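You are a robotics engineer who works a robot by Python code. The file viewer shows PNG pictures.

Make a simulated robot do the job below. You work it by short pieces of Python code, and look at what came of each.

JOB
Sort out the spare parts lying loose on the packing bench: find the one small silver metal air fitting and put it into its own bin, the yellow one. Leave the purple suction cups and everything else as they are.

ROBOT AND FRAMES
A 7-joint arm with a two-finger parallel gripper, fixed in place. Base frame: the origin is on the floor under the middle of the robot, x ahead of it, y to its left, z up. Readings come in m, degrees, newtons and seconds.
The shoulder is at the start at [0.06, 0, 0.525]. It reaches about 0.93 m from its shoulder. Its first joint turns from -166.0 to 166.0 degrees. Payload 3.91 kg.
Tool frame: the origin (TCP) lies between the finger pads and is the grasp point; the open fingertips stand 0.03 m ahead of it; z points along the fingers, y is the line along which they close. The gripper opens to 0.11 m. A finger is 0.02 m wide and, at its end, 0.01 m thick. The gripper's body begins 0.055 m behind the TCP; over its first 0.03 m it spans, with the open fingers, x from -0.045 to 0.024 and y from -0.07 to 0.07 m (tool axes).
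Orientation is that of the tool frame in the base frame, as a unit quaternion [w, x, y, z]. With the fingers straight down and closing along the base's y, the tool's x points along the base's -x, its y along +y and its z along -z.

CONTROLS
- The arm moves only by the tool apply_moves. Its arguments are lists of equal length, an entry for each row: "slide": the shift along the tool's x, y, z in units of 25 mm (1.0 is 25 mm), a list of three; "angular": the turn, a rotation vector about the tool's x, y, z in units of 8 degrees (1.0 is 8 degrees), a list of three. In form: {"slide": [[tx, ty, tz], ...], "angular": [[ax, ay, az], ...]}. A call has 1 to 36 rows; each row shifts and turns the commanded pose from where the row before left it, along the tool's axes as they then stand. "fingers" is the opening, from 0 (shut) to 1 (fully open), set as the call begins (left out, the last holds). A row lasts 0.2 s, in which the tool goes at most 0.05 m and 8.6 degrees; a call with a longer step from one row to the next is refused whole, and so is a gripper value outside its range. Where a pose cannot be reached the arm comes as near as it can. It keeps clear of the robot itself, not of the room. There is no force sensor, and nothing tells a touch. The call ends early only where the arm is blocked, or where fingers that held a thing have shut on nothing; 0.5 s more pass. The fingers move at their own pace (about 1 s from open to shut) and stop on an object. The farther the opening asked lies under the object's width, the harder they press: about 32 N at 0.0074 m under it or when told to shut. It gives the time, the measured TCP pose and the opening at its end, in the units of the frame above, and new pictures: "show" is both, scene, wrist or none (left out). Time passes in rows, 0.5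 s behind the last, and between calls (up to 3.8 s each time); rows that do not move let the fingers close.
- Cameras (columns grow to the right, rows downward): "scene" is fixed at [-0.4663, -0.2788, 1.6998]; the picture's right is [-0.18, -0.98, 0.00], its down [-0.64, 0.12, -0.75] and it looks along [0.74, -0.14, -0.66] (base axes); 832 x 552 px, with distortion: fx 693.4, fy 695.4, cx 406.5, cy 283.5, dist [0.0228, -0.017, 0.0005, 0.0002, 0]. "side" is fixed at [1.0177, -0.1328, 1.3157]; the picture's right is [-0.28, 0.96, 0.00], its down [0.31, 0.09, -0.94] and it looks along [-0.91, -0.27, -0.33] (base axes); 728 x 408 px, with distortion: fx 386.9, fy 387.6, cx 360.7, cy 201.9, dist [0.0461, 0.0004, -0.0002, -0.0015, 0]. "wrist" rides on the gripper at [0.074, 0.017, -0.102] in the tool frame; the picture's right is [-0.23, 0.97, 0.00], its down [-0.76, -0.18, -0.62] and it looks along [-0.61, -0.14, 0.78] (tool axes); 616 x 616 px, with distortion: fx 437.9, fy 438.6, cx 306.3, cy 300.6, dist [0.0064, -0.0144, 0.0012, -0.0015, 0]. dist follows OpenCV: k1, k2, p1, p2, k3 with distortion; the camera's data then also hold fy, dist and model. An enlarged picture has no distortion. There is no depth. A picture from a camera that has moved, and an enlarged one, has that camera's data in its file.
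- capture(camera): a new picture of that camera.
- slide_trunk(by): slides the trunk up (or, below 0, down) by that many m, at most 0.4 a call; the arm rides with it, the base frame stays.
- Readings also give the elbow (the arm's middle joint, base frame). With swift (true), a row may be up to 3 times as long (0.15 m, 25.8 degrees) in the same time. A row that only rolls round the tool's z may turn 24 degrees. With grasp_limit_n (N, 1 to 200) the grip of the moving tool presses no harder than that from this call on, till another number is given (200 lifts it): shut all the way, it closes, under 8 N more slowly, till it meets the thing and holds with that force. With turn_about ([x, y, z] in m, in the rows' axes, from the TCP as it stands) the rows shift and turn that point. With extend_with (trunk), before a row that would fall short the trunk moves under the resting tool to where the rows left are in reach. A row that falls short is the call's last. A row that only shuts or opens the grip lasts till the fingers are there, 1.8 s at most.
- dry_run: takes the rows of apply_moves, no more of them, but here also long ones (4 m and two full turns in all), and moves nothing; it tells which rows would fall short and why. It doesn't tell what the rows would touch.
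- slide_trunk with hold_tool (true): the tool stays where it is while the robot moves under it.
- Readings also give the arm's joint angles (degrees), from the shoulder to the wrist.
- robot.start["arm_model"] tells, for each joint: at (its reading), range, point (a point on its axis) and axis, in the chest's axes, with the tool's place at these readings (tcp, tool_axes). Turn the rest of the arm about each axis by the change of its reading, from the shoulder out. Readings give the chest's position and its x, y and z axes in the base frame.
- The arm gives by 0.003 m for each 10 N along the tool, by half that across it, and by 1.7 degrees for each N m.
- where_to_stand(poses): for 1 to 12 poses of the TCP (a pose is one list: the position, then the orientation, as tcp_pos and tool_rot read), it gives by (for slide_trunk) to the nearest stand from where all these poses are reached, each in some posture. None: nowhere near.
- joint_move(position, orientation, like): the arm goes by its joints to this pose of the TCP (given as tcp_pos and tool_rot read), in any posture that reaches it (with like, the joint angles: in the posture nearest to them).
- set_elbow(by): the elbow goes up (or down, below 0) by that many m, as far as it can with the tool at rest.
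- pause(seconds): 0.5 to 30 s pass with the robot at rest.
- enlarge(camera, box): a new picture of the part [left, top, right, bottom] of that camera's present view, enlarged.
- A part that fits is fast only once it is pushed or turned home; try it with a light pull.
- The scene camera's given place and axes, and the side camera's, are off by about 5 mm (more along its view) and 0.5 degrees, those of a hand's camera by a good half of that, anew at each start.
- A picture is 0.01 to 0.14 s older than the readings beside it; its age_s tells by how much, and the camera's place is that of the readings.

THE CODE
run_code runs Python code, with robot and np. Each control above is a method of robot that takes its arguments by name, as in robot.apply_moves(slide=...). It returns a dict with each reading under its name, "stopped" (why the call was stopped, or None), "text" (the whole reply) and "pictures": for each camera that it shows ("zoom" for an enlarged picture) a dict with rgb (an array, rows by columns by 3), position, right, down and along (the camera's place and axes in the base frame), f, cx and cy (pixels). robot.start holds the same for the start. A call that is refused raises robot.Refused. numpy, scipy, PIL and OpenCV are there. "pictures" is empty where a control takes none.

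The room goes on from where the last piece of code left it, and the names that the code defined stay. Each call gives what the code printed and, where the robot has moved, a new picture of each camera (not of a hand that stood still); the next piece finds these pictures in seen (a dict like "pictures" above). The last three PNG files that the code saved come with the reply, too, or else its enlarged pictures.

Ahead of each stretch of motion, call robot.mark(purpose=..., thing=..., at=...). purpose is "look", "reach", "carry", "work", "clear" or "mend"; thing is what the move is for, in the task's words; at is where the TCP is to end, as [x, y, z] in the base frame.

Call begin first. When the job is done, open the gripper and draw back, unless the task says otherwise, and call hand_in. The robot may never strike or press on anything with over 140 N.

Request:
begin()

```text
The code runs in /workdir/runs/start0.
time_s: 0.0
tcp_pos: [0.4346, -0.1039, 0.8296]
tool_rot: [0.001, 0.0, 1.0, 0.001]
width: 0.11
joint angles: [26.2, 5.2, 12.1, 67.2, -1.1, 107.8, -14.6]
elbow: [0.1264, -0.0236, 0.8942]
trunk travel left (down, up): [-0.08, 0.11]
chest position: [0.0007, 0.0003, 0.5258]
chest axes: [[1.0, 0.0, -0.0013], [0.0, 1.0, -0.0005], [0.0013, 0.0005, 1.0]]
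at 0 s; pictures: scene, wrist, side
```

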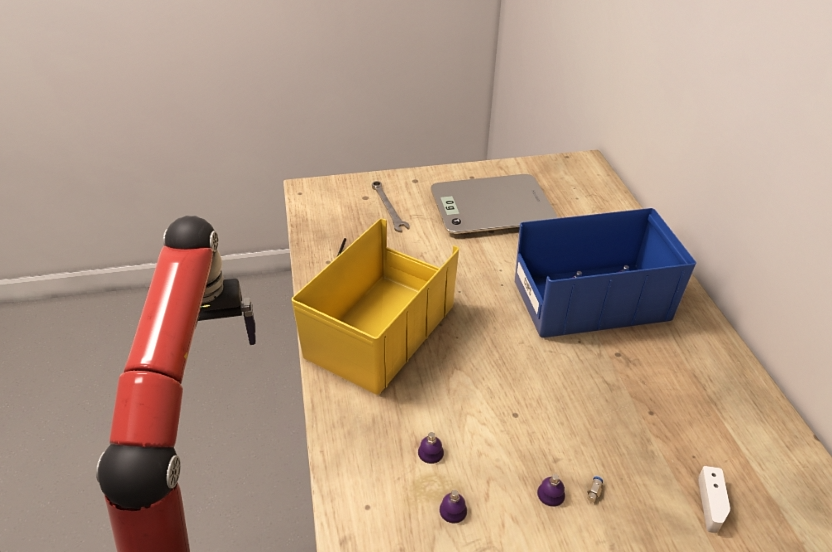

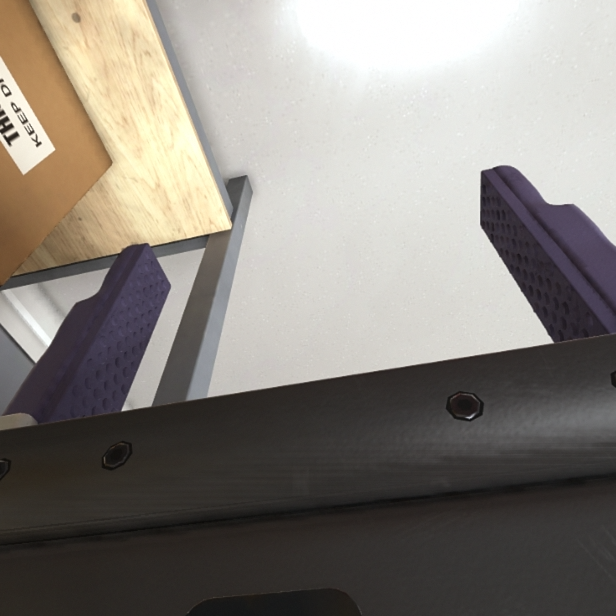

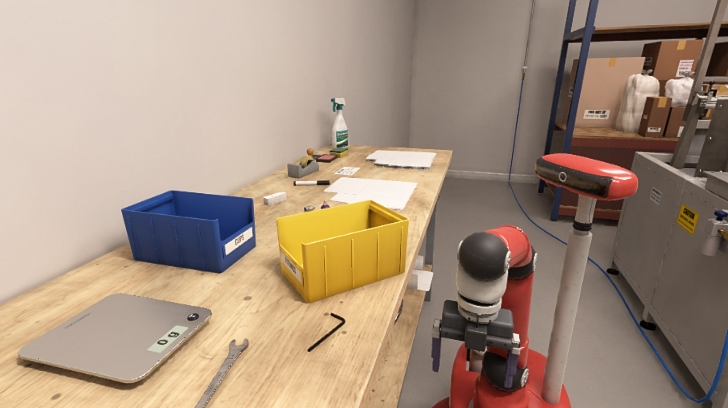

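```python
print(robot.start.keys())
print(robot.start['text'])
print(robot.start['arm_model'])
from PIL import Image
def save(p,name): Image.fromarray(np.asarray(p['rgb']).astype('uint8')).save(name)
z1=robot.enlarge(camera='scene',box=[520,440,640,530])['pictures']['zoom']
z2=robot.enlarge(camera='side',box=[250,170,370,240])['pictures']['zoom']
z3=robot.enlarge(camera='scene',box=[280,190,720,410])['pictures']['zoom']
for z in (z1,z2,z3): print({k:(v if k!='rgb' else v.shape) for k,v in z.items()})
```

```text
dict_keys(['stopped', 'text', 'time_s', 'tcp_pos', 'tool_rot', 'width', 'joint angles', 'elbow', 'trunk travel left (down, up)', 'chest position', 'chest axes', 'pictures', 'arm_model'])
time_s: 0.0
tcp_pos: [0.4346, -0.1039, 0.8296]
tool_rot: [0.001, 0.0, 1.0, 0.001]
width: 0.11
joint angles: [26.2, 5.2, 12.1, 67.2, -1.1, 107.8, -14.6]
elbow: [0.1264, -0.0236, 0.8942]
trunk travel left (down, up): [-0.08, 0.11]
chest position: [0.0007, 0.0003, 0.5258]
chest axes: [[1.0, 0.0, -0.0013], [0.0, 1.0, -0.0005], [0.0013, 0.0005, 1.0]]
{'at': [26.24, 5.17, 12.07, 67.16, -1.11, 107.76, -14.56], 'range': [[-164.0, 164.0], [-84.0, 118.0], [-147.0, 147.0], [2.0, 147.0], [-164.0, 164.0], [-115.0, 115.0], [-172.0, 172.0]], 'point': [[0.0595, -0.0002, -0.1672], [0.0593, -0.0003, 0.0003], [0.0683, -0.0048, 0.1122], [0.1258, -0.0246, 0.3699], [0.2162, -0.049, 0.44], [0.4327, -0.1053, 0.512], [0.4329, -0.1052, 0.442]], 'axis': [[0.0013, 0.0005, -1.0], [0.4422, 0.8969, 0.001], [0.0795, -0.0404, 0.996], [0.2456, 0.9692, 0.0197], [0.9212, -0.2397, 0.3065], [0.2514, 0.9679, 0.0012], [0.0017, 0.0008, -1.0]], 'slides': [False, False, False, False, False, False, False], 'tcp': [0.4331, -0.1051, 0.307], 'tool_axes': [[-1.0, 0.0001, -0.0017], [0.0001, 1.0, 0.0008], [0.0017, 0.0008, -1.0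]]}
{'position': array([-0.4663, -0.2788,  1.6998]), 'right': array([-0.1837, -0.983 ,  0.    ]), 'down': array([-0.6449,  0.1205, -0.7547]), 'along': array([ 0.7419, -0.1386, -0.6561]), 'f': 4265.3, 'cx': -647.3, 'cy': -956.2, 'age_s': 0.038, 'rgb': (550, 832, 3)}
{'position': array([ 1.0177, -0.1328,  1.3157]), 'right': array([-0.283 ,  0.9591,  0.    ]), 'down': array([ 0.3143,  0.0927, -0.9448]), 'along': array([-0.9062, -0.2673, -0.3277]), 'f': 2265.3, 'cx': 659.3, 'cy': 186.2, 'age_s': 0.03, 'rgb': (409, 728, 3)}
{'position': array([-0.4663, -0.2788,  1.6998]), 'right': array([-0.1837, -0.983 ,  0.    ]), 'down': array([-0.6449,  0.1205, -0.7547]), 'along': array([ 0.7419, -0.1386, -0.6561]), 'f': 1315.4, 'cx': 239.7, 'cy': 244.0, 'age_s': 0.038, 'rgb': (550, 832, 3)}
at 0 s; pictures: 002_zoom.png, 003_zoom.png, 004_zoom.png
```

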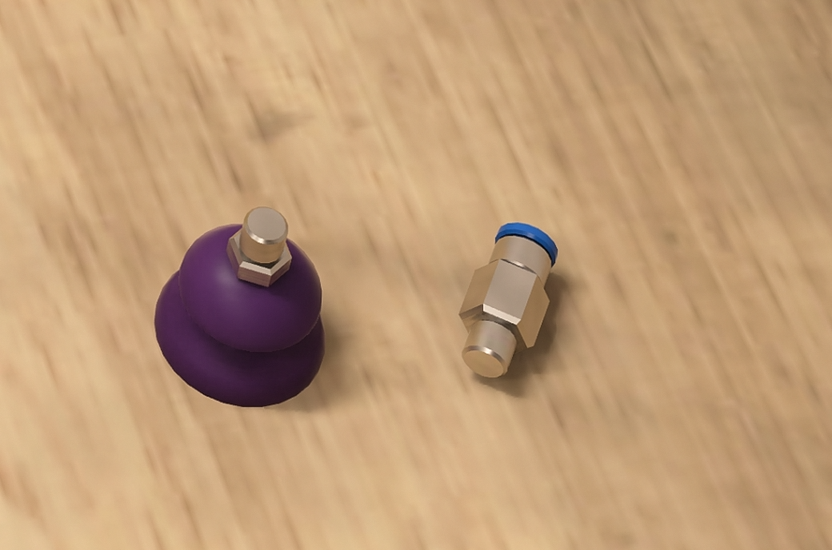

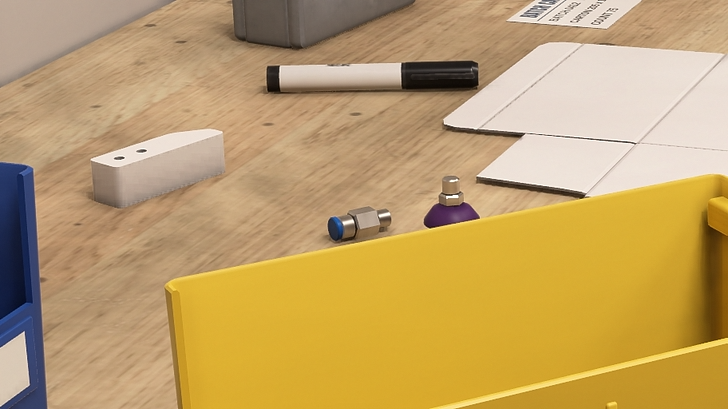

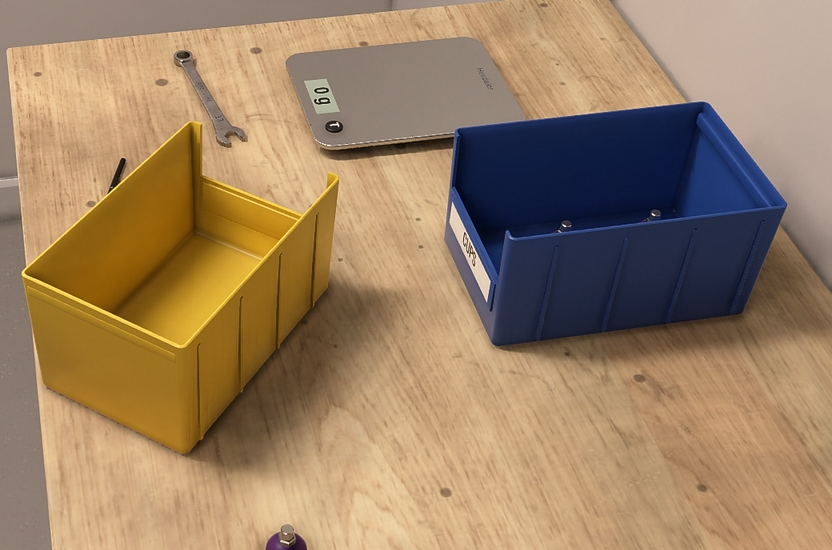

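```python
def ray(p,u,v):
    d=np.array(p['along'])+np.array(p['right'])*(u-p['cx'])/p['f']+np.array(p['down'])*(v-p['cy'])/p.get('fy',p['f'])
    return np.array(p['position']),d/np.linalg.norm(d)
def tri(*rs):
    A=np.zeros((3,3));b=np.zeros(3)
    for o,d in rs:
        M=np.eye(3)-np.outer(d,d);A+=M;b+=M@o
    x=np.linalg.solve(A,b)
    return x,[float(np.linalg.norm(np.cross(x-o,d))) for o,d in rs]
def onz(r,z):
    o,d=r;return o+d*(z-o[2])/d[2]
np.set_printoptions(precision=4,suppress=True)
print('cup top',tri(ray(z1,265,221),ray(z2,451,179)))
print('fit hex',tri(ray(z1,505,303),ray(z2,364,223)))
print('fit blue',tri(ray(z1,527,247),ray(z2,335,229)))
print('fit thread',tri(ray(z1,485,361),ray(z2,386,218)))
z4=robot.enlarge(camera='side',box=[250,190,450,310])['pictures']['zoom']
z5=robot.enlarge(camera='scene',box=[250,205,540,400])['pictures']['zoom']
z6=robot.enlarge(camera='scene',box=[300,350,832,552])['pictures']['zoom']
```

```text
cup top (array([-0.0073, -0.5513,  0.9398]), [0.004836144005919336, 0.004836144005919008])
fit hex (array([-0.0163, -0.6055,  0.9074]), [0.005348730694809563, 0.005348730694809725])
fit blue (array([-0.0039, -0.616 ,  0.907 ]), [0.004800693325530451, 0.004800693325530131])
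fit thread (array([-0.0278, -0.5971,  0.9066]), [0.004630395985780096, 0.004630395985779854])
at 0 s; pictures: 005_zoom.png, 006_zoom.png, 007_zoom.png
```

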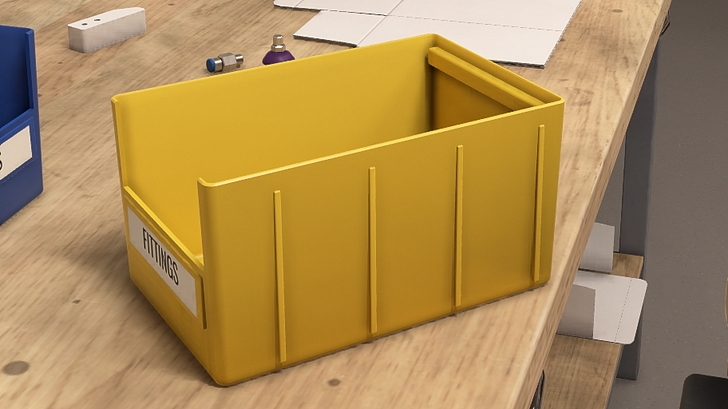

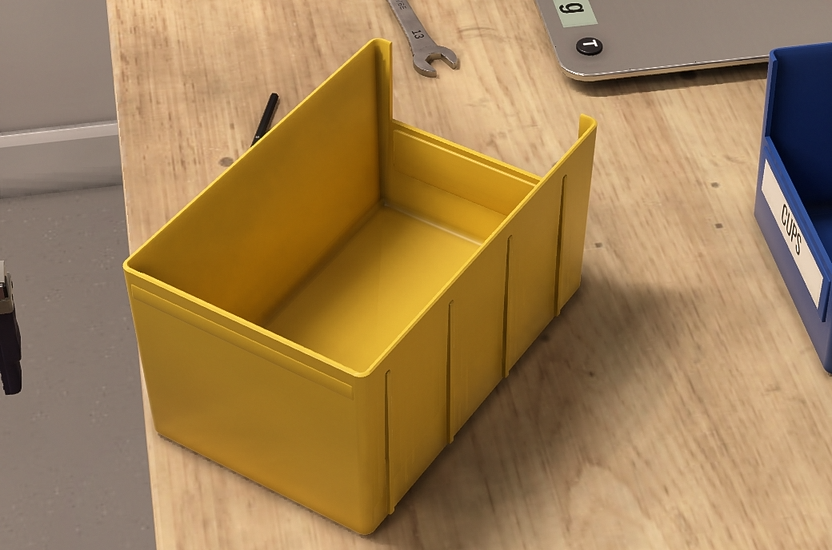

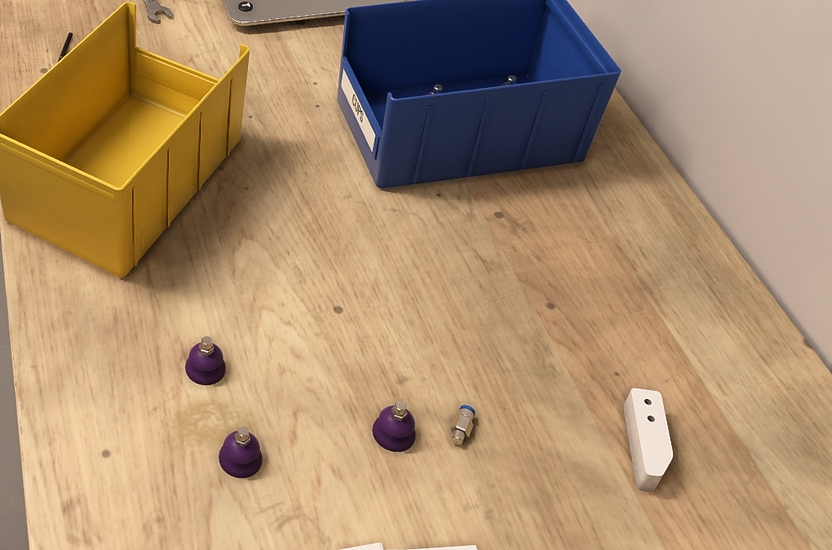

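```python
pts={'A':((124,265),(563,99)),'B':((366,377),(434,34)),'C':((597,122),(113,98)),'D':((376,39),(207,186)),'Ab':((158,432),(548,284)),'Cb':((580,287),(131,278))}
for k,(a,b) in pts.items(): print(k,tri(ray(z5,*a),ray(z4,*b)))
print('hole',tri(ray(z6,648,401),ray(z2,120,158)),tri(ray(z6,651,418),ray(z2,142,150)))
for z in (0.895,0.90,0.905):
    print(z,onz(ray(z5,367,535),z),onz(ray(z4,220,387),z), onz(ray(z5,158,432),z))
    print(' edge',onz(ray(z5,157,549),z),onz(ray(z5,107,0),z),onz(ray(z6,28,549),z))
    print(' cups',onz(ray(z6,205,369),z),onz(ray(z6,240,460),z),onz(ray(z6,394,434),z))
print(robot.start['pictures'].keys())
for k,p in robot.start['pictures'].items(): print(k,{a:(b if a!='rgb' else b.shape) for a,b in p.items()})
z7=robot.enlarge(camera='side',box=[400,140,700,408])['pictures']['zoom']
z8=robot.enlarge(camera='scene',box=[150,250,300,350])['pictures']['zoom']
z9=robot.enlarge(camera='side',box=[410,300,570,400])['pictures']['zoom']
```

```text
A (array([ 0.2915, -0.2494,  1.0266]), [0.0029961264538182447, 0.002996126453818224])
B (array([ 0.1905, -0.3571,  1.0248]), [0.004611498750390294, 0.0046114987503903795])
C (array([ 0.3583, -0.512 ,  1.0259]), [0.005789430751914501, 0.005789430751914511])
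D (array([ 0.4586, -0.4046,  1.0269]), [0.004769834057884274, 0.0047698340578843515])
Ab (array([ 0.291 , -0.2542,  0.9018]), [0.003350582338884059, 0.0033505823388841477])
Cb (array([ 0.3581, -0.5083,  0.9035]), [0.004781042817737352, 0.004781042817737185])
hole (array([-0.0331, -0.7573,  0.9246]), [0.005577198811538896, 0.00557719881153922]) (array([-0.0482, -0.7517,  0.9248]), [0.005274562721875467, 0.005274562721875417])
0.895 [ 0.2039 -0.3603  0.895 ] [ 0.4429 -0.4061  0.895 ] [ 0.2981 -0.2573  0.895 ]
 edge [ 0.2147 -0.2507  0.895 ] [ 0.727  -0.2525  0.895 ] [-0.0473 -0.2486  0.895 ]
 cups [ 0.0883 -0.4161  0.895 ] [-0.0036 -0.4257  0.895 ] [-0.0038 -0.5576  0.895 ]
0.9 [ 0.1997 -0.3598  0.9   ] [ 0.4497 -0.4028  0.9   ] [ 0.2934 -0.2575  0.9   ]
 edge [ 0.2105 -0.2508  0.9   ] [ 0.7196 -0.2526  0.9   ] [-0.0499 -0.2488  0.9   ]
 cups [ 0.0849 -0.4153  0.9   ] [-0.0065 -0.4248  0.9   ] [-0.0067 -0.5558  0.9   ]
0.905 [ 0.1955 -0.3593  0.905 ] [ 0.4565 -0.3996  0.905 ] [ 0.2886 -0.2576  0.905 ]
 edge [ 0.2063 -0.251   0.905 ] [ 0.7122 -0.2528  0.905 ] [-0.0525 -0.249   0.905 ]
 cups [ 0.0814 -0.4144  0.905 ] [-0.0094 -0.4239  0.905 ] [-0.0096 -0.5541  0.905 ]
dict_keys(['scene', 'wrist', 'side'])
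scene {'position': array([-0.4663, -0.2788,  1.6998]), 'right': array([-0.1837, -0.983 ,  0.    ]), 'down': array([-0.6449,  0.1205, -0.7547]), 'along': array([ 0.7419, -0.1386, -0.6561]), 'f': 693.4, 'cx': 406.5, 'cy': 283.5, 'fy': 695.4, 'dist': array([ 0.0228, -0.017 ,  0.0005,  0.0002,  0.    ]), 'model': 'radial', 'age_s': 0.038, 'rgb': (552, 832, 3)}
wrist {'position': array([ 0.3634, -0.0878,  0.9339]), 'right': array([ 0.2272,  0.9738, -0.0012]), 'down': array([ 0.7626, -0.1771,  0.6221]), 'along': array([ 0.6057, -0.1423, -0.7829]), 'f': 437.9, 'cx': 306.3, 'cy': 300.6, 'fy': 438.6, 'dist': array([ 0.0064, -0.0144,  0.0012, -0.0015,  0.    ]), 'model': 'radial', 'age_s': 0.047, 'rgb': (616, 616, 3)}
side {'position': array([ 1.0177, -0.1328,  1.3157]), 'right': array([-0.283 ,  0.9591,  0.    ]), 'down': array([ 0.3143,  0.0927, -0.9448]), 'along': array([-0.9062, -0.2673, -0.3277]), 'f': 386.9, 'cx': 360.7, 'cy': 201.9, 'fy': 387.6, 'dist': array([ 0.0461,  0.0004, -0.0002, -0.0015,  0.    ]), 'model': 'radial', 'age_s': 0.03, 'rgb': (408, 728, 3)}
at 0 s; pictures: 008_zoom.png, 009_zoom.png, 010_zoom.png
```

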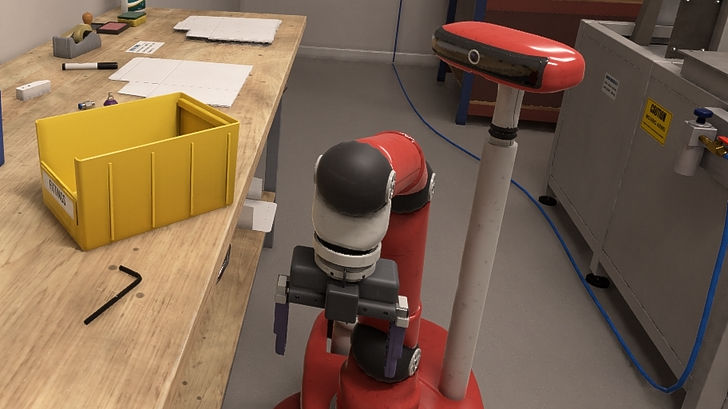

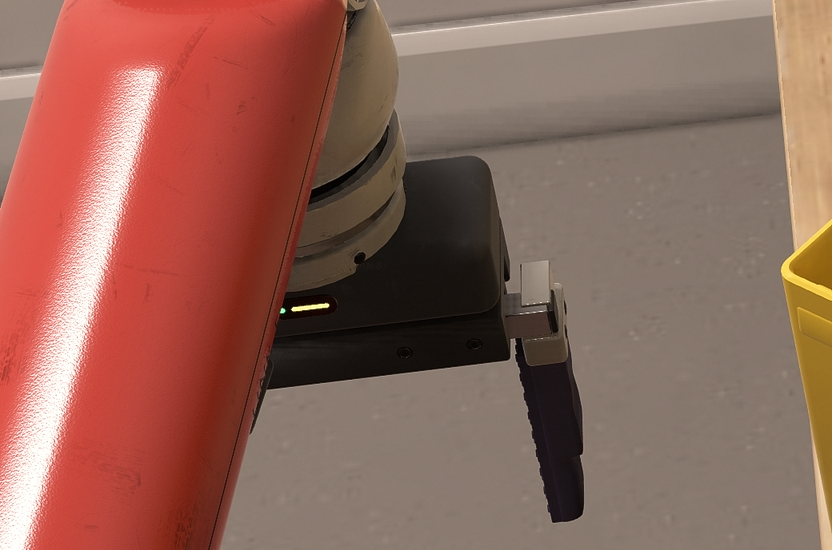

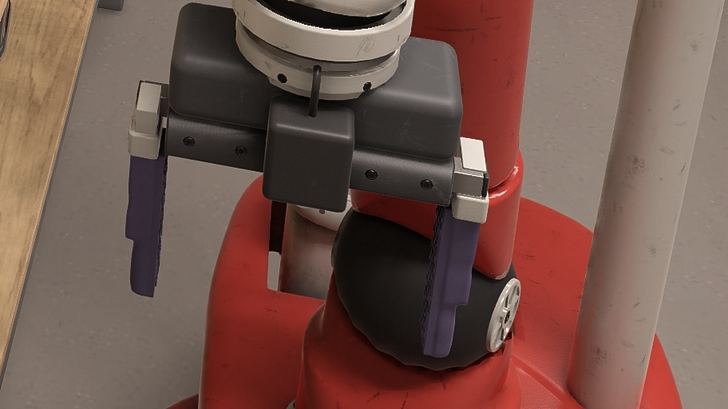

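```python
from scipy.spatial.transform import Rotation as Rot, Slerp
from scipy.optimize import least_squares
zt=0.916
for a,b in (((497,260),(482,304)),((537,275),(521,318))):
    p,q=onz(ray(z1,*a),zt),onz(ray(z1,*b),zt);d=p-q;print(p,q,np.degrees(np.arctan2(d[1],d[0])),np.linalg.norm(d))
am=robot.start['arm_model']
Q0=np.array(am['at']);PT=np.array(am['point']);AX=np.array(am['axis']);AX/=np.linalg.norm(AX,axis=1)[:,None];RG=np.array(am['range'])
CH=np.array(robot.start['chest position']);CA=np.array(robot.start['chest axes']).T
def fk(q,tr=0.11):
    R=np.eye(3);t=np.zeros(3);P=[];A=[];T=[]
    for i in range(7):
        P.append(R@PT[i]+t);A.append(R@AX[i])
        Ri=Rot.from_rotvec(AX[i]*np.radians(q[i]-Q0[i])).as_matrix()
        t=R@(PT[i]-Ri@PT[i])+t;R=R@Ri
    c=CH+[0,0,tr]
    return CA@(R@np.array(am['tcp'])+t)+c, CA@R@np.array(am['tool_axes']).T, np.array(P)@CA.T+c, np.array(A)@CA.T
print(fk(Q0,0)[:2])
def toolR(yaw,tilt,roll=0,camout=True):
    a=np.array([np.cos(np.radians(yaw)),np.sin(np.radians(yaw)),0]);t=np.radians(tilt)
    z=a*np.sin(t)+np.array([0,0,-np.cos(t)]);x=a*np.cos(t)+np.array([0,0,np.sin(t)])
    if not camout:x=-x
    R=np.c_[x,np.cross(z,x),z]
    return Rot.from_rotvec(a*np.radians(roll)).as_matrix()@R
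def quat(R):
    x=Rot.from_matrix(R).as_quat();return [float(x[3]),float(x[0]),float(x[1]),float(x[2])]
def Rq(q): return Rot.from_quat([q[1],q[2],q[3],q[0]]).as_matrix()
def ik(p,R,q0,tr=0.11,w=1e-5):
    def f(q):
        pp,RR,P,A=fk(q,tr)
        return np.r_[pp-p,0.3*Rot.from_matrix(RR@R.T).as_rotvec(),w*(q-q0)]
    s=least_squares(f,np.clip(q0,RG[:,0]+.1,RG[:,1]-.1),bounds=(RG[:,0],RG[:,1]))
    return s.x,np.linalg.norm(s.fun[:6])
def dbench(p):
    dy=max(p[1]+0.25,0);dz=max(p[2]-0.9,0)
    return np.hypot(dy,dz)
def armclear(q,tr=0.11):
    p,R,P,A=fk(q,tr)
    up=[P[1]+A[2]*s for s in np.linspace(0,0.37,15)]
    fo=[P[5]-A[4]*s for s in np.linspace(0,0.34,25)]
    return min(map(dbench,up)),dbench(P[3]),min(map(dbench,fo))
F=np.array([-0.016,-0.6055,0.908])
for camout in (True,False):
  for yaw in (-35,-45,-55):
    for tilt,roll in ((35,0),(40,0),(45,0),(50,0),(55,0),(40,-5),(45,-5),(40,-10),(45,-10)):
        R=toolR(yaw,tilt,roll,camout);p=F-R[:,2]*0.027
        best=None
        for j7 in (-120,0,120):
            q,e=ik(p,R,np.array([110,25,0,50,0,90,j7]))
            if best is None or e<best[1]-1e-4:best=(q,e)
        print(camout,yaw,tilt,roll,best[0].round(0),round(best[1],4),np.round(armclear(best[0]),3))
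```

```text
[-0.0087 -0.6098  0.916 ] [-0.0181 -0.6027  0.916 ] -37.124939384635134 0.011800288742902499
[-0.0136 -0.6167  0.916 ] [-0.0227 -0.6094  0.916 ] -38.71783959815156 0.01163074263025074
(array([ 0.4342, -0.1046,  0.8323]), array([[-1.    ,  0.0001,  0.0004],
       [ 0.0001,  1.    ,  0.0003],
       [-0.0004,  0.0003, -1.    ]]))
True -35 35 0 [111.  45.  10.  12.  27. 108. 123.] 0.002 [0.006 0.    0.01 ]
True -35 40 0 [113.  37.   5.  30.  35.  99. 117.] 0.0 [0.056 0.019 0.056]
True -35 45 0 [114.  33.   4.  39.  41.  93. 112.] 0.0 [0.08  0.044 0.077]
True -35 50 0 [116.  31.   5.  46.  46.  89. 108.] 0.0 [0.097 0.062 0.088]
True -35 55 0 [118.  29.   5.  52.  51.  86. 104.] 0.0 [0.11  0.075 0.094]
True -35 40 -5 [111.  31.   1.  40.  36.  92. 110.] 0.0 [0.088 0.052 0.085]
True -35 45 -5 [113.  29.   2.  46.  41.  88. 107.] 0.0 [0.103 0.068 0.095]
True -35 40 -10 [110.  27.  -1.  47.  37.  86. 105.] 0.0 [0.111 0.078 0.104]
True -35 45 -10 [112.  26.   0.  52.  42.  83. 101.] 0.0 [0.121 0.089 0.11 ]
True -45 35 0 [108.  33.  -1.  35.  32.  94. 124.] 0.0 [0.077 0.041 0.077]
True -45 40 0 [109.  29.  -2.  44.  37.  89. 120.] 0.0 [0.101 0.067 0.097]
True -45 45 0 [111.  26.  -2.  51.  42.  84. 116.] 0.0 [0.118 0.086 0.108]
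True -45 50 0 [112.  24.  -1.  57.  47.  80. 112.] 0.0 [0.132 0.101 0.114]
True -45 55 0 [114.  22.   0.  62.  52.  76. 107.] 0.0 [0.143 0.113 0.116]
True -45 40 -5 [107.  25.  -4.  50.  36.  83. 116.] 0.0 [0.119 0.088 0.112]
True -45 45 -5 [109.  23.  -3.  56.  41.  79. 112.] 0.0 [0.134 0.103 0.119]
True -45 40 -10 [105.  22.  -5.  55.  34.  78. 112.] 0.0 [0.137 0.107 0.124]
True -45 45 -10 [108.  20.  -4.  60.  40.  74. 108.] 0.0 [0.148 0.119 0.127]
True -55 35 0 [104.  27.  -7.  45.  31.  86. 130.] 0.0 [0.107 0.075 0.105]
True -55 40 0 [105.  23.  -6.  52.  35.  80. 126.] 0.0 [0.128 0.098 0.119]
True -55 45 0 [106.  21.  -6.  59.  40.  75. 122.] 0.0 [0.145 0.116 0.127]
True -55 50 0 [108.  18.  -5.  65.  45.  70. 117.] 0.0 [0.159 0.131 0.13 ]
True -55 55 0 [110.  17.  -3.  70.  50.  66. 112.] 0.0 [0.17  0.143 0.129]
True -55 40 -5 [103.  21.  -8.  57.  33.  75. 123.] 0.0 [0.143 0.113 0.128]
True -55 45 -5 [105.  18.  -6.  63.  38.  70. 119.] 0.0 [0.157 0.129 0.133]
True -55 40 -10 [101.  18.  -8.  61.  30.  70. 121.] 0.0 [0.157 0.128 0.136]
True -55 45 -10 [103.  16.  -7.  66.  35.  66. 116.] 0.0 [0.169 0.142 0.138]
False -35 35 0 [111.  45.  14.  12.  23. 108. -57.] 0.002 [0.007 0.    0.01 ]
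False -35 40 0 [114.  37.  11.  30.  31.  98. -62.] 0.0 [0.057 0.02  0.056]
False -35 45 0 [117.  33.  11.  39.  37.  92. -67.] 0.0 [0.083 0.046 0.077]
False -35 50 0 [119.  31.  11.  46.  42.  88. -70.] 0.0 [0.1   0.064 0.088]
False -35 55 0 [121.  29.  11.  52.  48.  85. -74.] 0.0 [0.113 0.077 0.094]
False -35 40 -5 [114.  31.   8.  40.  32.  91. -69.] 0.0 [0.09  0.053 0.085]
False -35 45 -5 [116.  29.   9.  46.  37.  87. -72.] 0.0 [0.106 0.07  0.096]
False -35 40 -10 [113.  27.   6.  47.  33.  85. -74.] 0.0 [0.114 0.079 0.105]
False -35 45 -10 [116.  26.   7.  52.  38.  82. -77.] 0.0 [0.124 0.091 0.11 ]
False -45 35 0 [110.  33.   5.  35.  27.  94. -55.] 0.0 [0.078 0.042 0.078]
False -45 40 0 [112.  29.   5.  44.  33.  88. -59.] 0.0 [0.104 0.069 0.098]
False -45 45 0 [114.  26.   5.  51.  38.  83. -63.] 0.0 [0.121 0.088 0.109]
False -45 50 0 [116.  24.   6.  57.  43.  79. -67.] 0.0 [0.135 0.103 0.115]
False -45 55 0 [118.  22.   6.  62.  49.  75. -72.] 0.0 [0.146 0.115 0.116]
False -45 40 -5 [111.  25.   3.  50.  32.  82. -63.] 0.0 [0.122 0.09  0.113]
False -45 45 -5 [113.  23.   4.  56.  37.  78. -67.] 0.0 [0.137 0.105 0.12 ]
False -45 40 -10 [110.  22.   2.  55.  31.  77. -67.] 0.0 [0.14  0.109 0.125]
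False -45 45 -10 [112.  20.   3.  60.  37.  73. -71.] 0.0 [0.151 0.121 0.128]
False -55 35 0 [107.  27.   1.  45.  27.  86. -48.] 0.0 [0.11  0.077 0.106]
False -55 40 0 [109.  23.   1.  52.  31.  79. -52.] 0.0 [0.131 0.1   0.12 ]
False -55 45 0 [111.  21.   1.  59.  36.  74. -57.] 0.0 [0.148 0.118 0.127]
False -55 50 0 [112.  18.   2.  65.  42.  69. -61.] 0.0 [0.162 0.133 0.13 ]
False -55 55 0 [114.  17.   2.  70.  48.  65. -67.] 0.0 [0.172 0.145 0.129]
False -55 40 -5 [107.  21.  -0.  57.  29.  74. -55.] 0.0 [0.146 0.115 0.129]
False -55 45 -5 [109.  18.   1.  63.  35.  69. -60.] 0.0 [0.16  0.131 0.134]
False -55 40 -10 [106.  18.  -1.  61.  27.  69. -58.] 0.0 [0.159 0.13  0.137]
False -55 45 -10 [108.  16.   0.  66.  33.  65. -62.] 0.0 [0.171 0.144 0.139]
at 0 s; pictures: none, as the robot has not moved
```

```python
import cv2
def proj(p,X):
    X=np.atleast_2d(X)-np.array(p['position']);z=X@np.array(p['along'])
    x=X@np.array(p['right'])/z;y=X@np.array(p['down'])/z
    if 'dist' in p:
        k1,k2,p1,p2,k3=p['dist'];r2=x*x+y*y;k=1+k1*r2+k2*r2*r2
        x,y=x*k+2*p1*x*y+p2*(r2+2*x*x),y*k+p1*(r2+2*y*y)+2*p2*x*y
    return np.c_[p['cx']+p['f']*x,p['cy']+p.get('fy',p['f'])*y]
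def drawbox(im,p,o,R,lo,hi,col):
    C=np.array([[x,y,z] for x in (lo[0],hi[0]) for y in (lo[1],hi[1]) for z in (lo[2],hi[2])])
    U=proj(p,C@R.T+o)
    for i in range(8):
        for j in (1,2,4):
            if not i&j: cv2.line(im,tuple(int(round(v)) for v in U[i]),tuple(int(round(v)) for v in U[i|j]),col,1,cv2.LINE_AA)
p0=np.array(robot.start['tcp_pos']);R0=Rq(robot.start['tool_rot'])
zw=robot.enlarge(camera='wrist',box=[456,140,616,300])['pictures']['zoom']
for p,n in ((z8,'a.png'),(z9,'b.png'),(zw,'c.png')):
    im=np.ascontiguousarray(p['rgb']).astype('uint8').copy()
    if p is not zw:
        drawbox(im,p,p0,R0,(-0.024,-0.055,-0.11),(0.024,0.055,-0.055),(0,255,0))
        drawbox(im,p,p0,R0,(-0.045,-0.016,-0.10),(-0.02,0.016,-0.055),(0,255,255))
        drawbox(im,p,p0,R0,(-0.01,-0.065,-0.055),(0.01,-0.055,0.03),(255,255,0))
    drawbox(im,p,p0,R0,(-0.01,0.055,-0.04),(0.01,0.065,0.03),(255,255,0))
    Image.fromarray(im).save(n)
```

```text
at 0 s; pictures: a.png, b.png, c.png
```

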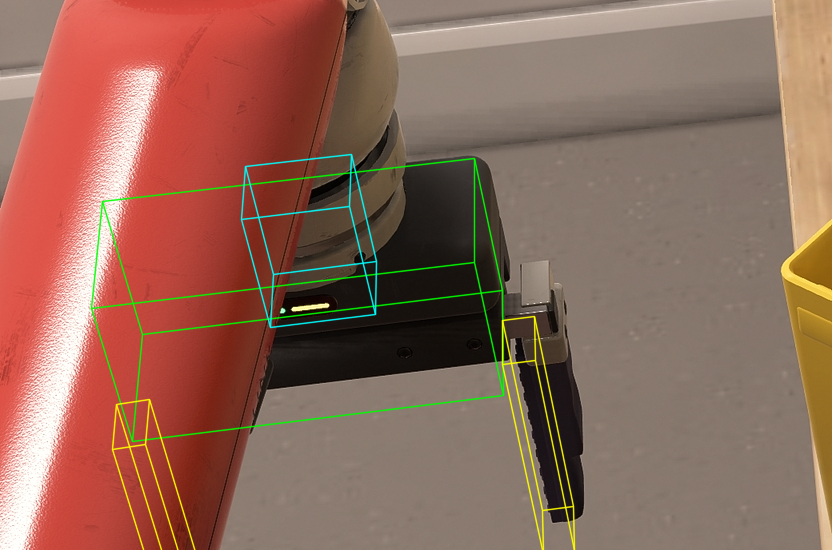

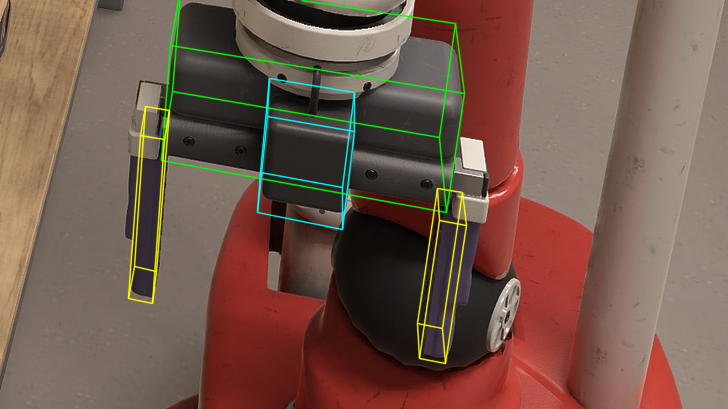

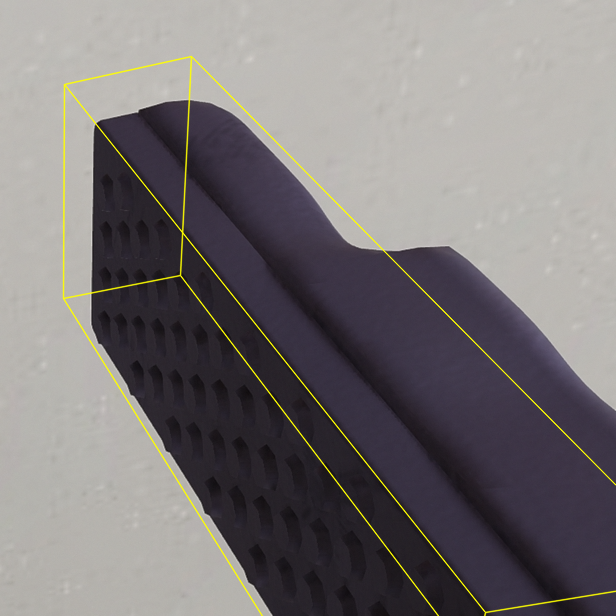

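```python
Rg=toolR(-39,51,-2);pg=F-Rg[:,2]*0.027
Rb=toolR(-43,25);pb=np.array([0.34,-0.395,0.91])-Rb[:,2]*0.027
print(robot.where_to_stand(poses=[list(pg)+quat(Rg),list(pg-0.08*Rg[:,2])+quat(Rg),list(pb)+quat(Rb)])['text'])
r=robot.dry_run(slide=[[0,0,-1]]*3,angular=[[0,0,0]]*3);print(r)
for j3 in (-60,-45,-30,-15,0,15,30,45):
    def f(q):
        pp,RR,P,A=fk(q);return np.r_[pp-pg,0.3*Rot.from_matrix(RR@Rg.T).as_rotvec(),1e-3*(q[2]-j3)]
    q=least_squares(f,[112,25,0,50,45,85,110]).x
    print(q.round(0),fk(q)[2][3],np.round(armclear(q),3))
```

```text
by: None
{'stopped': None, 'text': 'would fall short: row 2, 3 (row 2: joint 6 at its end (1 is at the shoulder); short by 0.014 m and 0.0 degrees; the last pose is in reach with the trunk moved by 0.05 m; with extend_with the robot looks for a place from which the rows are in reach)', 'would fall short': 'row 2, 3 (row 2: joint 6 at its end (1 is at the shoulder); short by 0.014 m and 0.0 degrees; the last pose is in reach with the trunk moved by 0.05 m; with extend_with the robot looks for a place from which the rows are in reach)', 'pictures': {}}
[ 85.  35. -60.  54.  83. 100.  99.] [ 0.0472 -0.2305  0.9332] [0.057 0.038 0.067]
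[ 91.  31. -45.  54.  73.  95. 100.] [ 0.031  -0.2141  0.9442] [0.081 0.057 0.085]
[ 98.  28. -30.  54.  64.  90. 102.] [ 0.0143 -0.2011  0.9508] [0.098 0.071 0.096]
[105.  27. -15.  54.  56.  87. 104.] [-0.0025 -0.1907  0.9544] [0.11  0.08  0.102]
[114.  26.   0.  54.  48.  83. 106.] [-0.0195 -0.1824  0.9555] [0.12  0.087 0.105]
[122.  27.  15.  54.  41.  81. 109.] [-0.0372 -0.1756  0.9544] [0.127 0.092 0.106]
[130.  28.  30.  54.  32.  78. 112.] [-0.0563 -0.1703  0.9508] [0.131 0.095 0.103]
[137.  31.  45.  54.  22.  76. 117.] [-0.0772 -0.1669  0.9442] [0.132 0.094 0.097]
at 0 s; pictures: scene, wrist, side
```

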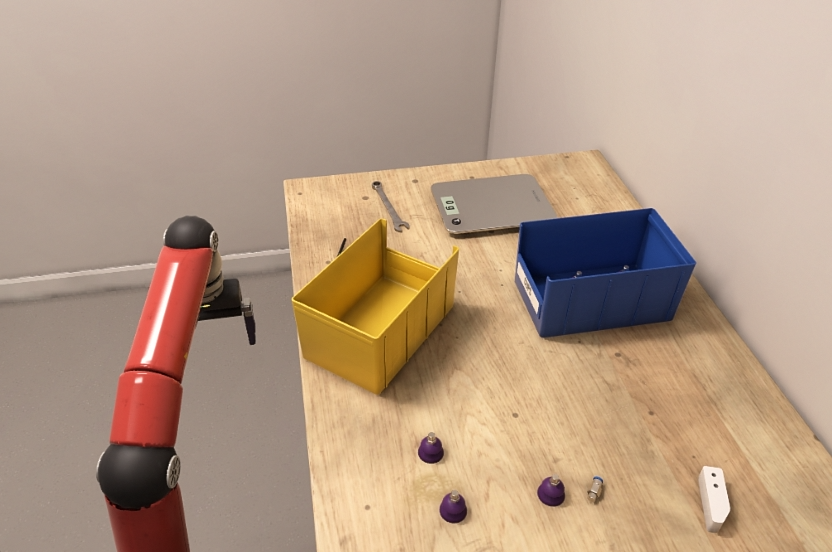

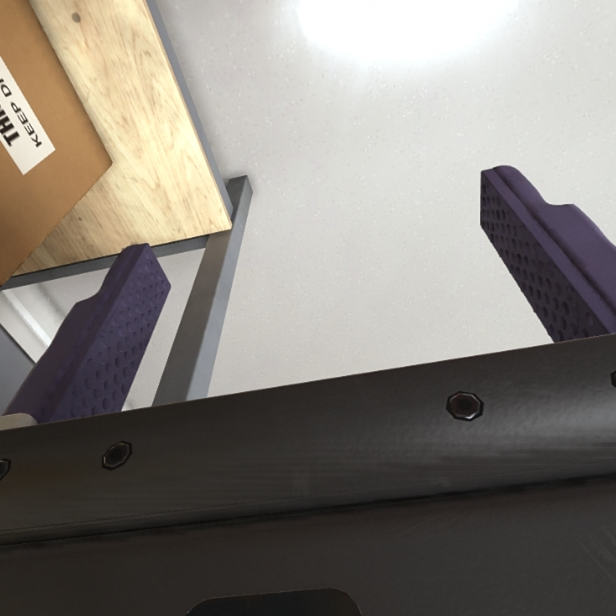

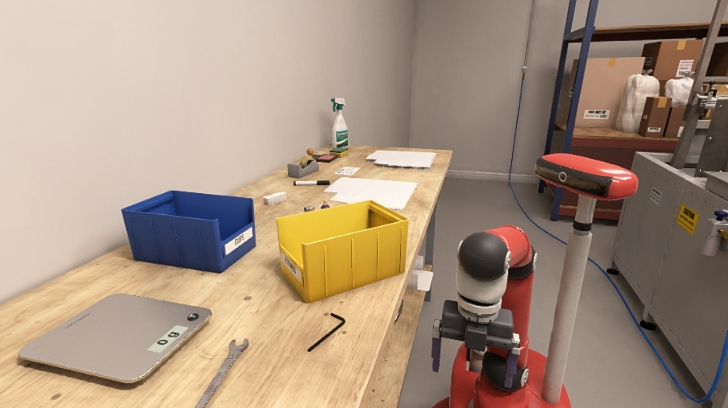

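```python
def wts(p,R): return robot.where_to_stand(poses=[[float(v) for v in p]+quat(R)])['text']
print('g',wts(pg,Rg));print('pre',wts(pg-0.08*Rg[:,2],Rg));print('bin',wts(pb,Rb))
for yaw,tilt,roll in ((-39,56,-2),(-39,62,-2),(-45,51,-2),(-45,51,-8),(-60,51,0),(-90,45,0)):
    R=toolR(yaw,tilt,roll);p=F-R[:,2]*0.027
    print(yaw,tilt,roll,wts(p,R),[ (tr,ik(p,R,np.array([112,25,0,50,45,85,110]),tr)[0][3].round(0)) for tr in (0.03,0.05,0.08,0.11)])
```

```text
g by: 0.1
pre by: None
bin by: 0.1
-39 56 -2 by: 0.1 [(0.03, np.float64(29.0)), (0.05, np.float64(40.0)), (0.08, np.float64(51.0)), (0.11, np.float64(59.0))]
-39 62 -2 by: 0.1 [(0.03, np.float64(41.0)), (0.05, np.float64(49.0)), (0.08, np.float64(57.0)), (0.11, np.float64(64.0))]
-45 51 -2 by: 0.1 [(0.03, np.float64(29.0)), (0.05, np.float64(40.0)), (0.08, np.float64(51.0)), (0.11, np.float64(60.0))]
-45 51 -8 by: 0.1 [(0.03, np.float64(38.0)), (0.05, np.float64(47.0)), (0.08, np.float64(56.0)), (0.11, np.float64(64.0))]
-60 51 0 by: 0.1 [(0.03, np.float64(47.0)), (0.05, np.float64(54.0)), (0.08, np.float64(62.0)), (0.11, np.float64(69.0))]
-90 45 0 by: 0.1 [(0.03, np.float64(51.0)), (0.05, np.float64(57.0)), (0.08, np.float64(66.0)), (0.11, np.float64(73.0))]
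at 0 s; pictures: scene, wrist, side
```

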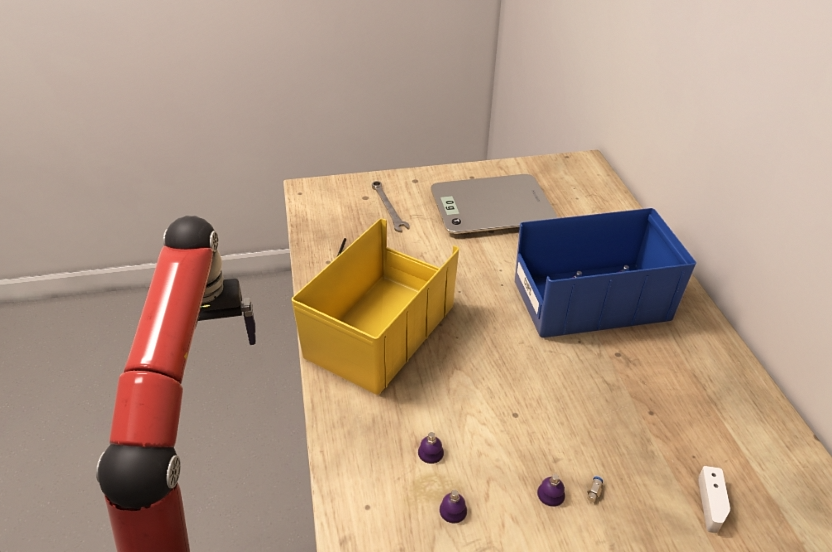

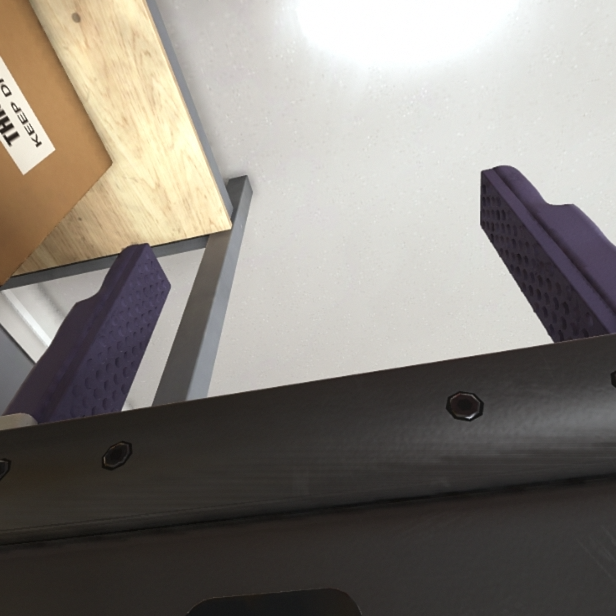

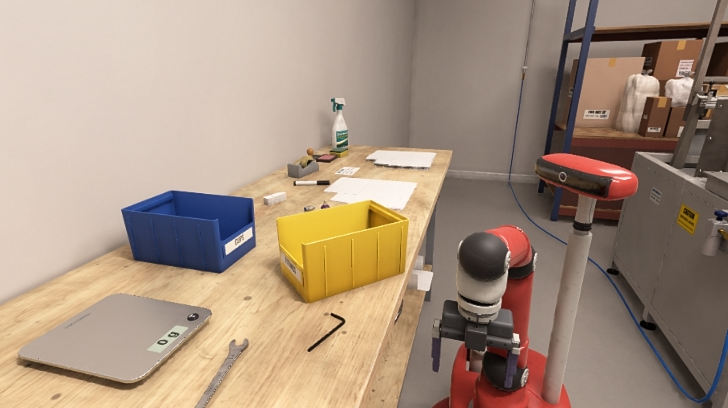

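```python
ZB=0.90
YC=np.array([0.325,-0.381]);YYAW=-42.8
for u,v in ((456,129),(706,101),(787,206),(509,238)): print(onz(ray(z3,u,v),1.026))
def sdbox(P,c,yaw,h):
    cs,sn=np.cos(np.radians(yaw)),np.sin(np.radians(yaw));D=P-np.array(c)
    L=np.c_[D[:,0]*cs+D[:,1]*sn,-D[:,0]*sn+D[:,1]*cs,D[:,2]]
    d=np.abs(L)-np.array(h)
    return np.linalg.norm(np.maximum(d,0),axis=1)+np.minimum(d.max(1),0)
CUPS=[(0.085,-0.415),(-0.0065,-0.425),(-0.007,-0.5515)]
def obst(P):
    a=np.array([np.cos(np.radians(YYAW)),np.sin(np.radians(YYAW))]);n=np.array([-a[1],a[0]]);zc=ZB+0.063
    o={'bench':sdbox(P,(0,-0.75,ZB-0.5),0,(2,0.5,0.5))}
    o['yside']=np.minimum(*[sdbox(P,np.r_[YC+s*0.073*n,zc],YYAW,(0.115,0.002,0.063)) for s in (1,-1)])
    o['yback']=sdbox(P,np.r_[YC-0.109*a,zc],YYAW,(0.006,0.075,0.063))
    o['yfront']=sdbox(P,np.r_[YC+0.113*a,ZB+0.035],YYAW,(0.003,0.075,0.035))
    o['blue']=sdbox(P,(0.352,-0.74,zc),-93,(0.12,0.08,0.063))
    o['cups']=np.min([np.minimum(np.linalg.norm(P-[x,y,ZB+0.003],axis=1)-0.018,np.minimum(np.linalg.norm(P-[x,y,ZB+0.016],axis=1)-0.015,np.linalg.norm(P-[x,y,ZB+0.034],axis=1)-0.007)) for x,y in CUPS],axis=0)
    return o
def boxpts(lo,hi,n): return np.array([[x,y,z] for x in np.linspace(lo[0],hi[0],n[0]) for y in np.linspace(lo[1],hi[1],n[1]) for z in np.linspace(lo[2],hi[2],n[2])])
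BODY=np.r_[boxpts((-0.024,-0.056,-0.11),(0.024,0.056,-0.055),(3,7,4)),boxpts((-0.045,-0.017,-0.10),(-0.045,0.017,-0.055),(1,2,4))]
def fingers(w):
    f=np.r_[boxpts((-0.01,w/2,0.008),(0.01,w/2+0.01,0.03),(2,2,4)),boxpts((-0.01,w/2,-0.055),(0.01,w/2+0.015,0.008),(2,2,9))]
    return np.r_[f,f*[1,-1,1]]
def parts(q,tr=0.11,w=0.03):
    p,R,P,A=fk(q,tr)
    up=np.array([P[1]+A[2]*s for s in np.linspace(0,0.33,8)]+[P[1]+(P[3]-P[1])*s for s in np.linspace(0.5,1,6)])
    fo=np.array([P[5]-A[4]*s for s in np.linspace(0,0.30,16)]+[P[5]+(P[3]-P[5])*s for s in np.linspace(0,1,18)])
    wr=np.array([p+R[:,2]*s for s in np.linspace(-0.205,-0.12,6)])
    return {'upper':(up,0.05),'fore':(fo,0.04),'wrist':(wr,0.04),'body':(BODY@R.T+p,0),'cam':(np.array([[0.074,0.017,-0.102]])@R.T+p,0.025),'fing':(fingers(w)@R.T+p,0)}
def clear(q,tr=0.11,w=0.03,n=4):
    out=[]
    for k,(P,r) in parts(q,tr,w).items():
        for o,d in obst(P).items(): out.append((round(float(d.min()-r),4),k,o))
    return sorted(out)[:n]
print('pregrasps')
for tilt,dz,da in ((51,0,0),(53,0.02,0),(56,0.05,0),(58,0.06,0),(60,0.07,0)):
    R=toolR(-39,tilt,-2);p=F+[0,0,dz]-R[:,2]*0.027
    q,e=ik(p,R,np.array([118,26,10,54,45,82,108]));print(tilt,dz,q.round(0),clear(q),wts(p,R))
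print('bin')
a=np.array([np.cos(np.radians(YYAW)),np.sin(np.radians(YYAW))])
for tilt in (15,20,25,30,35,40):
    for s in (0.01,0.03,0.05):
        R=toolR(YYAW,tilt);p=np.r_[YC+s*a,ZB+0.018]-R[:,2]*0.027
        q,e=ik(p,R,np.array([60,10,5,60,0,85,150]));print(tilt,s,q.round(0),round(e,4),[c for c in clear(q,n=7) if c[2]!='bench'][:5])
```

```text
[ 0.4107 -0.6336  1.026 ]
[ 0.4104 -0.8659  1.026 ]
[ 0.2604 -0.8642  1.026 ]
[ 0.2638 -0.6302  1.026 ]
pregrasps
51 0 [119.  26.   9.  54.  44.  82. 108.] [(-0.0025, 'fing', 'bench'), (0.0022, 'fing', 'cups'), (0.024, 'body', 'bench'), (0.0345, 'fore', 'bench')] by: 0.1
53 0.02 [119.  27.   9.  50.  45.  83. 109.] [(0.0084, 'fing', 'cups'), (0.0173, 'fing', 'bench'), (0.0338, 'fore', 'bench'), (0.0366, 'upper', 'bench')] by: None
56 0.05 [120.  29.  10.  44.  47.  86. 112.] [(0.0243, 'fing', 'cups'), (0.0276, 'upper', 'bench'), (0.0289, 'fore', 'bench'), (0.0472, 'fing', 'bench')] by: None
58 0.06 [120.  29.  11.  43.  49.  86. 113.] [(0.0273, 'upper', 'bench'), (0.0289, 'fore', 'bench'), (0.0322, 'fing', 'cups'), (0.0571, 'fing', 'bench')] by: None
60 0.07 [121.  29.  12.  42.  50.  85. 113.] [(0.0269, 'upper', 'bench'), (0.0288, 'fore', 'bench'), (0.0399, 'fing', 'cups'), (0.067, 'fing', 'bench')] by: None
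bin
15 0.01 [ 60.   9.   4.  63.   3.  93. 167.] 0.0 [(0.015, 'body', 'yside'), (0.0368, 'body', 'yback'), (0.0385, 'fore', 'yback'), (0.0387, 'wrist', 'yside'), (0.0398, 'cam', 'yside')]
15 0.03 [ 59.  13.   4.  58.   2.  95. 168.] 0.0 [(0.015, 'body', 'yside'), (0.0274, 'fore', 'yback'), (0.0387, 'wrist', 'yside'), (0.0398, 'cam', 'yside'), (0.0405, 'fore', 'yside')]
15 0.05 [ 58.  17.   3.  52.   2.  96. 169.] 0.0 [(0.0144, 'fore', 'yback'), (0.015, 'body', 'yside'), (0.0291, 'fore', 'yside'), (0.0387, 'wrist', 'yside'), (0.0398, 'cam', 'yside')]
20 0.01 [ 61.   6.   4.  69.   4.  86. 166.] 0.0 [(0.015, 'body', 'yside'), (0.0273, 'body', 'yback'), (0.0296, 'wrist', 'yback'), (0.0371, 'wrist', 'yside'), (0.041, 'fing', 'yside')]
20 0.03 [ 60.   9.   4.  64.   4.  87. 167.] 0.0 [(0.015, 'body', 'yside'), (0.0346, 'fore', 'yback'), (0.0371, 'wrist', 'yside'), (0.041, 'fing', 'yside'), (0.0413, 'cam', 'yside')]
20 0.05 [ 59.  13.   4.  60.   3.  88. 168.] 0.0 [(0.015, 'body', 'yside'), (0.0241, 'fore', 'yback'), (0.0371, 'wrist', 'yside'), (0.0386, 'fore', 'yside'), (0.041, 'fing', 'yside')]
25 0.01 [ 61.   2.   3.  74.   6.  80. 165.] 0.0 [(0.015, 'body', 'yside'), (0.0168, 'wrist', 'yback'), (0.0185, 'body', 'yback'), (0.0353, 'wrist', 'yside'), (0.041, 'fing', 'yside')]
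25 0.03 [ 61.   5.   4.  70.   6.  80. 166.] 0.0 [(0.015, 'body', 'yside'), (0.0352, 'wrist', 'yback'), (0.0353, 'wrist', 'yside'), (0.0382, 'fore', 'yback'), (0.0385, 'body', 'yback')]
25 0.05 [ 60.   9.   4.  66.   5.  81. 167.] 0.0 [(0.015, 'body', 'yside'), (0.0296, 'fore', 'yback'), (0.0353, 'wrist', 'yside'), (0.041, 'fing', 'yside'), (0.0423, 'cam', 'yside')]
30 0.01 [ 62.  -1.   3.  79.   8.  73. 164.] 0.0 [(0.004, 'wrist', 'yback'), (0.0105, 'body', 'yback'), (0.015, 'body', 'yside'), (0.0336, 'wrist', 'yside'), (0.041, 'fing', 'yside')]
30 0.03 [ 61.   2.   4.  76.   8.  73. 165.] 0.0 [(0.015, 'body', 'yside'), (0.0213, 'wrist', 'yback'), (0.0305, 'body', 'yback'), (0.0336, 'wrist', 'yside'), (0.0384, 'fore', 'yback')]
30 0.05 [ 61.   5.   4.  72.   7.  74. 166.] 0.0 [(0.015, 'body', 'yside'), (0.0312, 'fore', 'yback'), (0.0336, 'wrist', 'yside'), (0.0387, 'wrist', 'yback'), (0.041, 'fing', 'yside')]
35 0.01 [ 62.  -4.   2.  84.  11.  66. 162.] 0.0 [(-0.0087, 'wrist', 'yback'), (0.0033, 'body', 'yback'), (0.015, 'body', 'yside'), (0.0321, 'wrist', 'yside'), (0.041, 'fing', 'yside')]
35 0.03 [ 62.  -1.   3.  81.  10.  66. 163.] 0.0 [(0.007, 'wrist', 'yback'), (0.015, 'body', 'yside'), (0.0233, 'body', 'yback'), (0.0321, 'wrist', 'yside'), (0.0352, 'fore', 'yback')]
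35 0.05 [ 61.   2.   4.  78.   9.  66. 164.] 0.0 [(0.015, 'body', 'yside'), (0.0236, 'wrist', 'yback'), (0.0292, 'fore', 'yback'), (0.0321, 'wrist', 'yside'), (0.041, 'fing', 'yside')]
40 0.01 [ 62.  -7.   2.  89.  13.  60. 159.] 0.0 [(-0.0209, 'wrist', 'yback'), (-0.0031, 'body', 'yback'), (0.015, 'body', 'yside'), (0.0311, 'wrist', 'yside'), (0.0337, 'fore', 'yback')]
40 0.03 [ 62.  -4.   2.  86.  13.  59. 161.] 0.0 [(-0.0073, 'wrist', 'yback'), (0.015, 'body', 'yside'), (0.0169, 'body', 'yback'), (0.0288, 'fore', 'yback'), (0.0311, 'wrist', 'yside')]
40 0.05 [ 62.  -1.   3.  83.  12.  59. 162.] 0.0 [(0.0078, 'wrist', 'yback'), (0.015, 'body', 'yside'), (0.0238, 'fore', 'yback'), (0.0311, 'wrist', 'yside'), (0.0369, 'body', 'yback')]
at 0 s; pictures: scene, wrist, side
```

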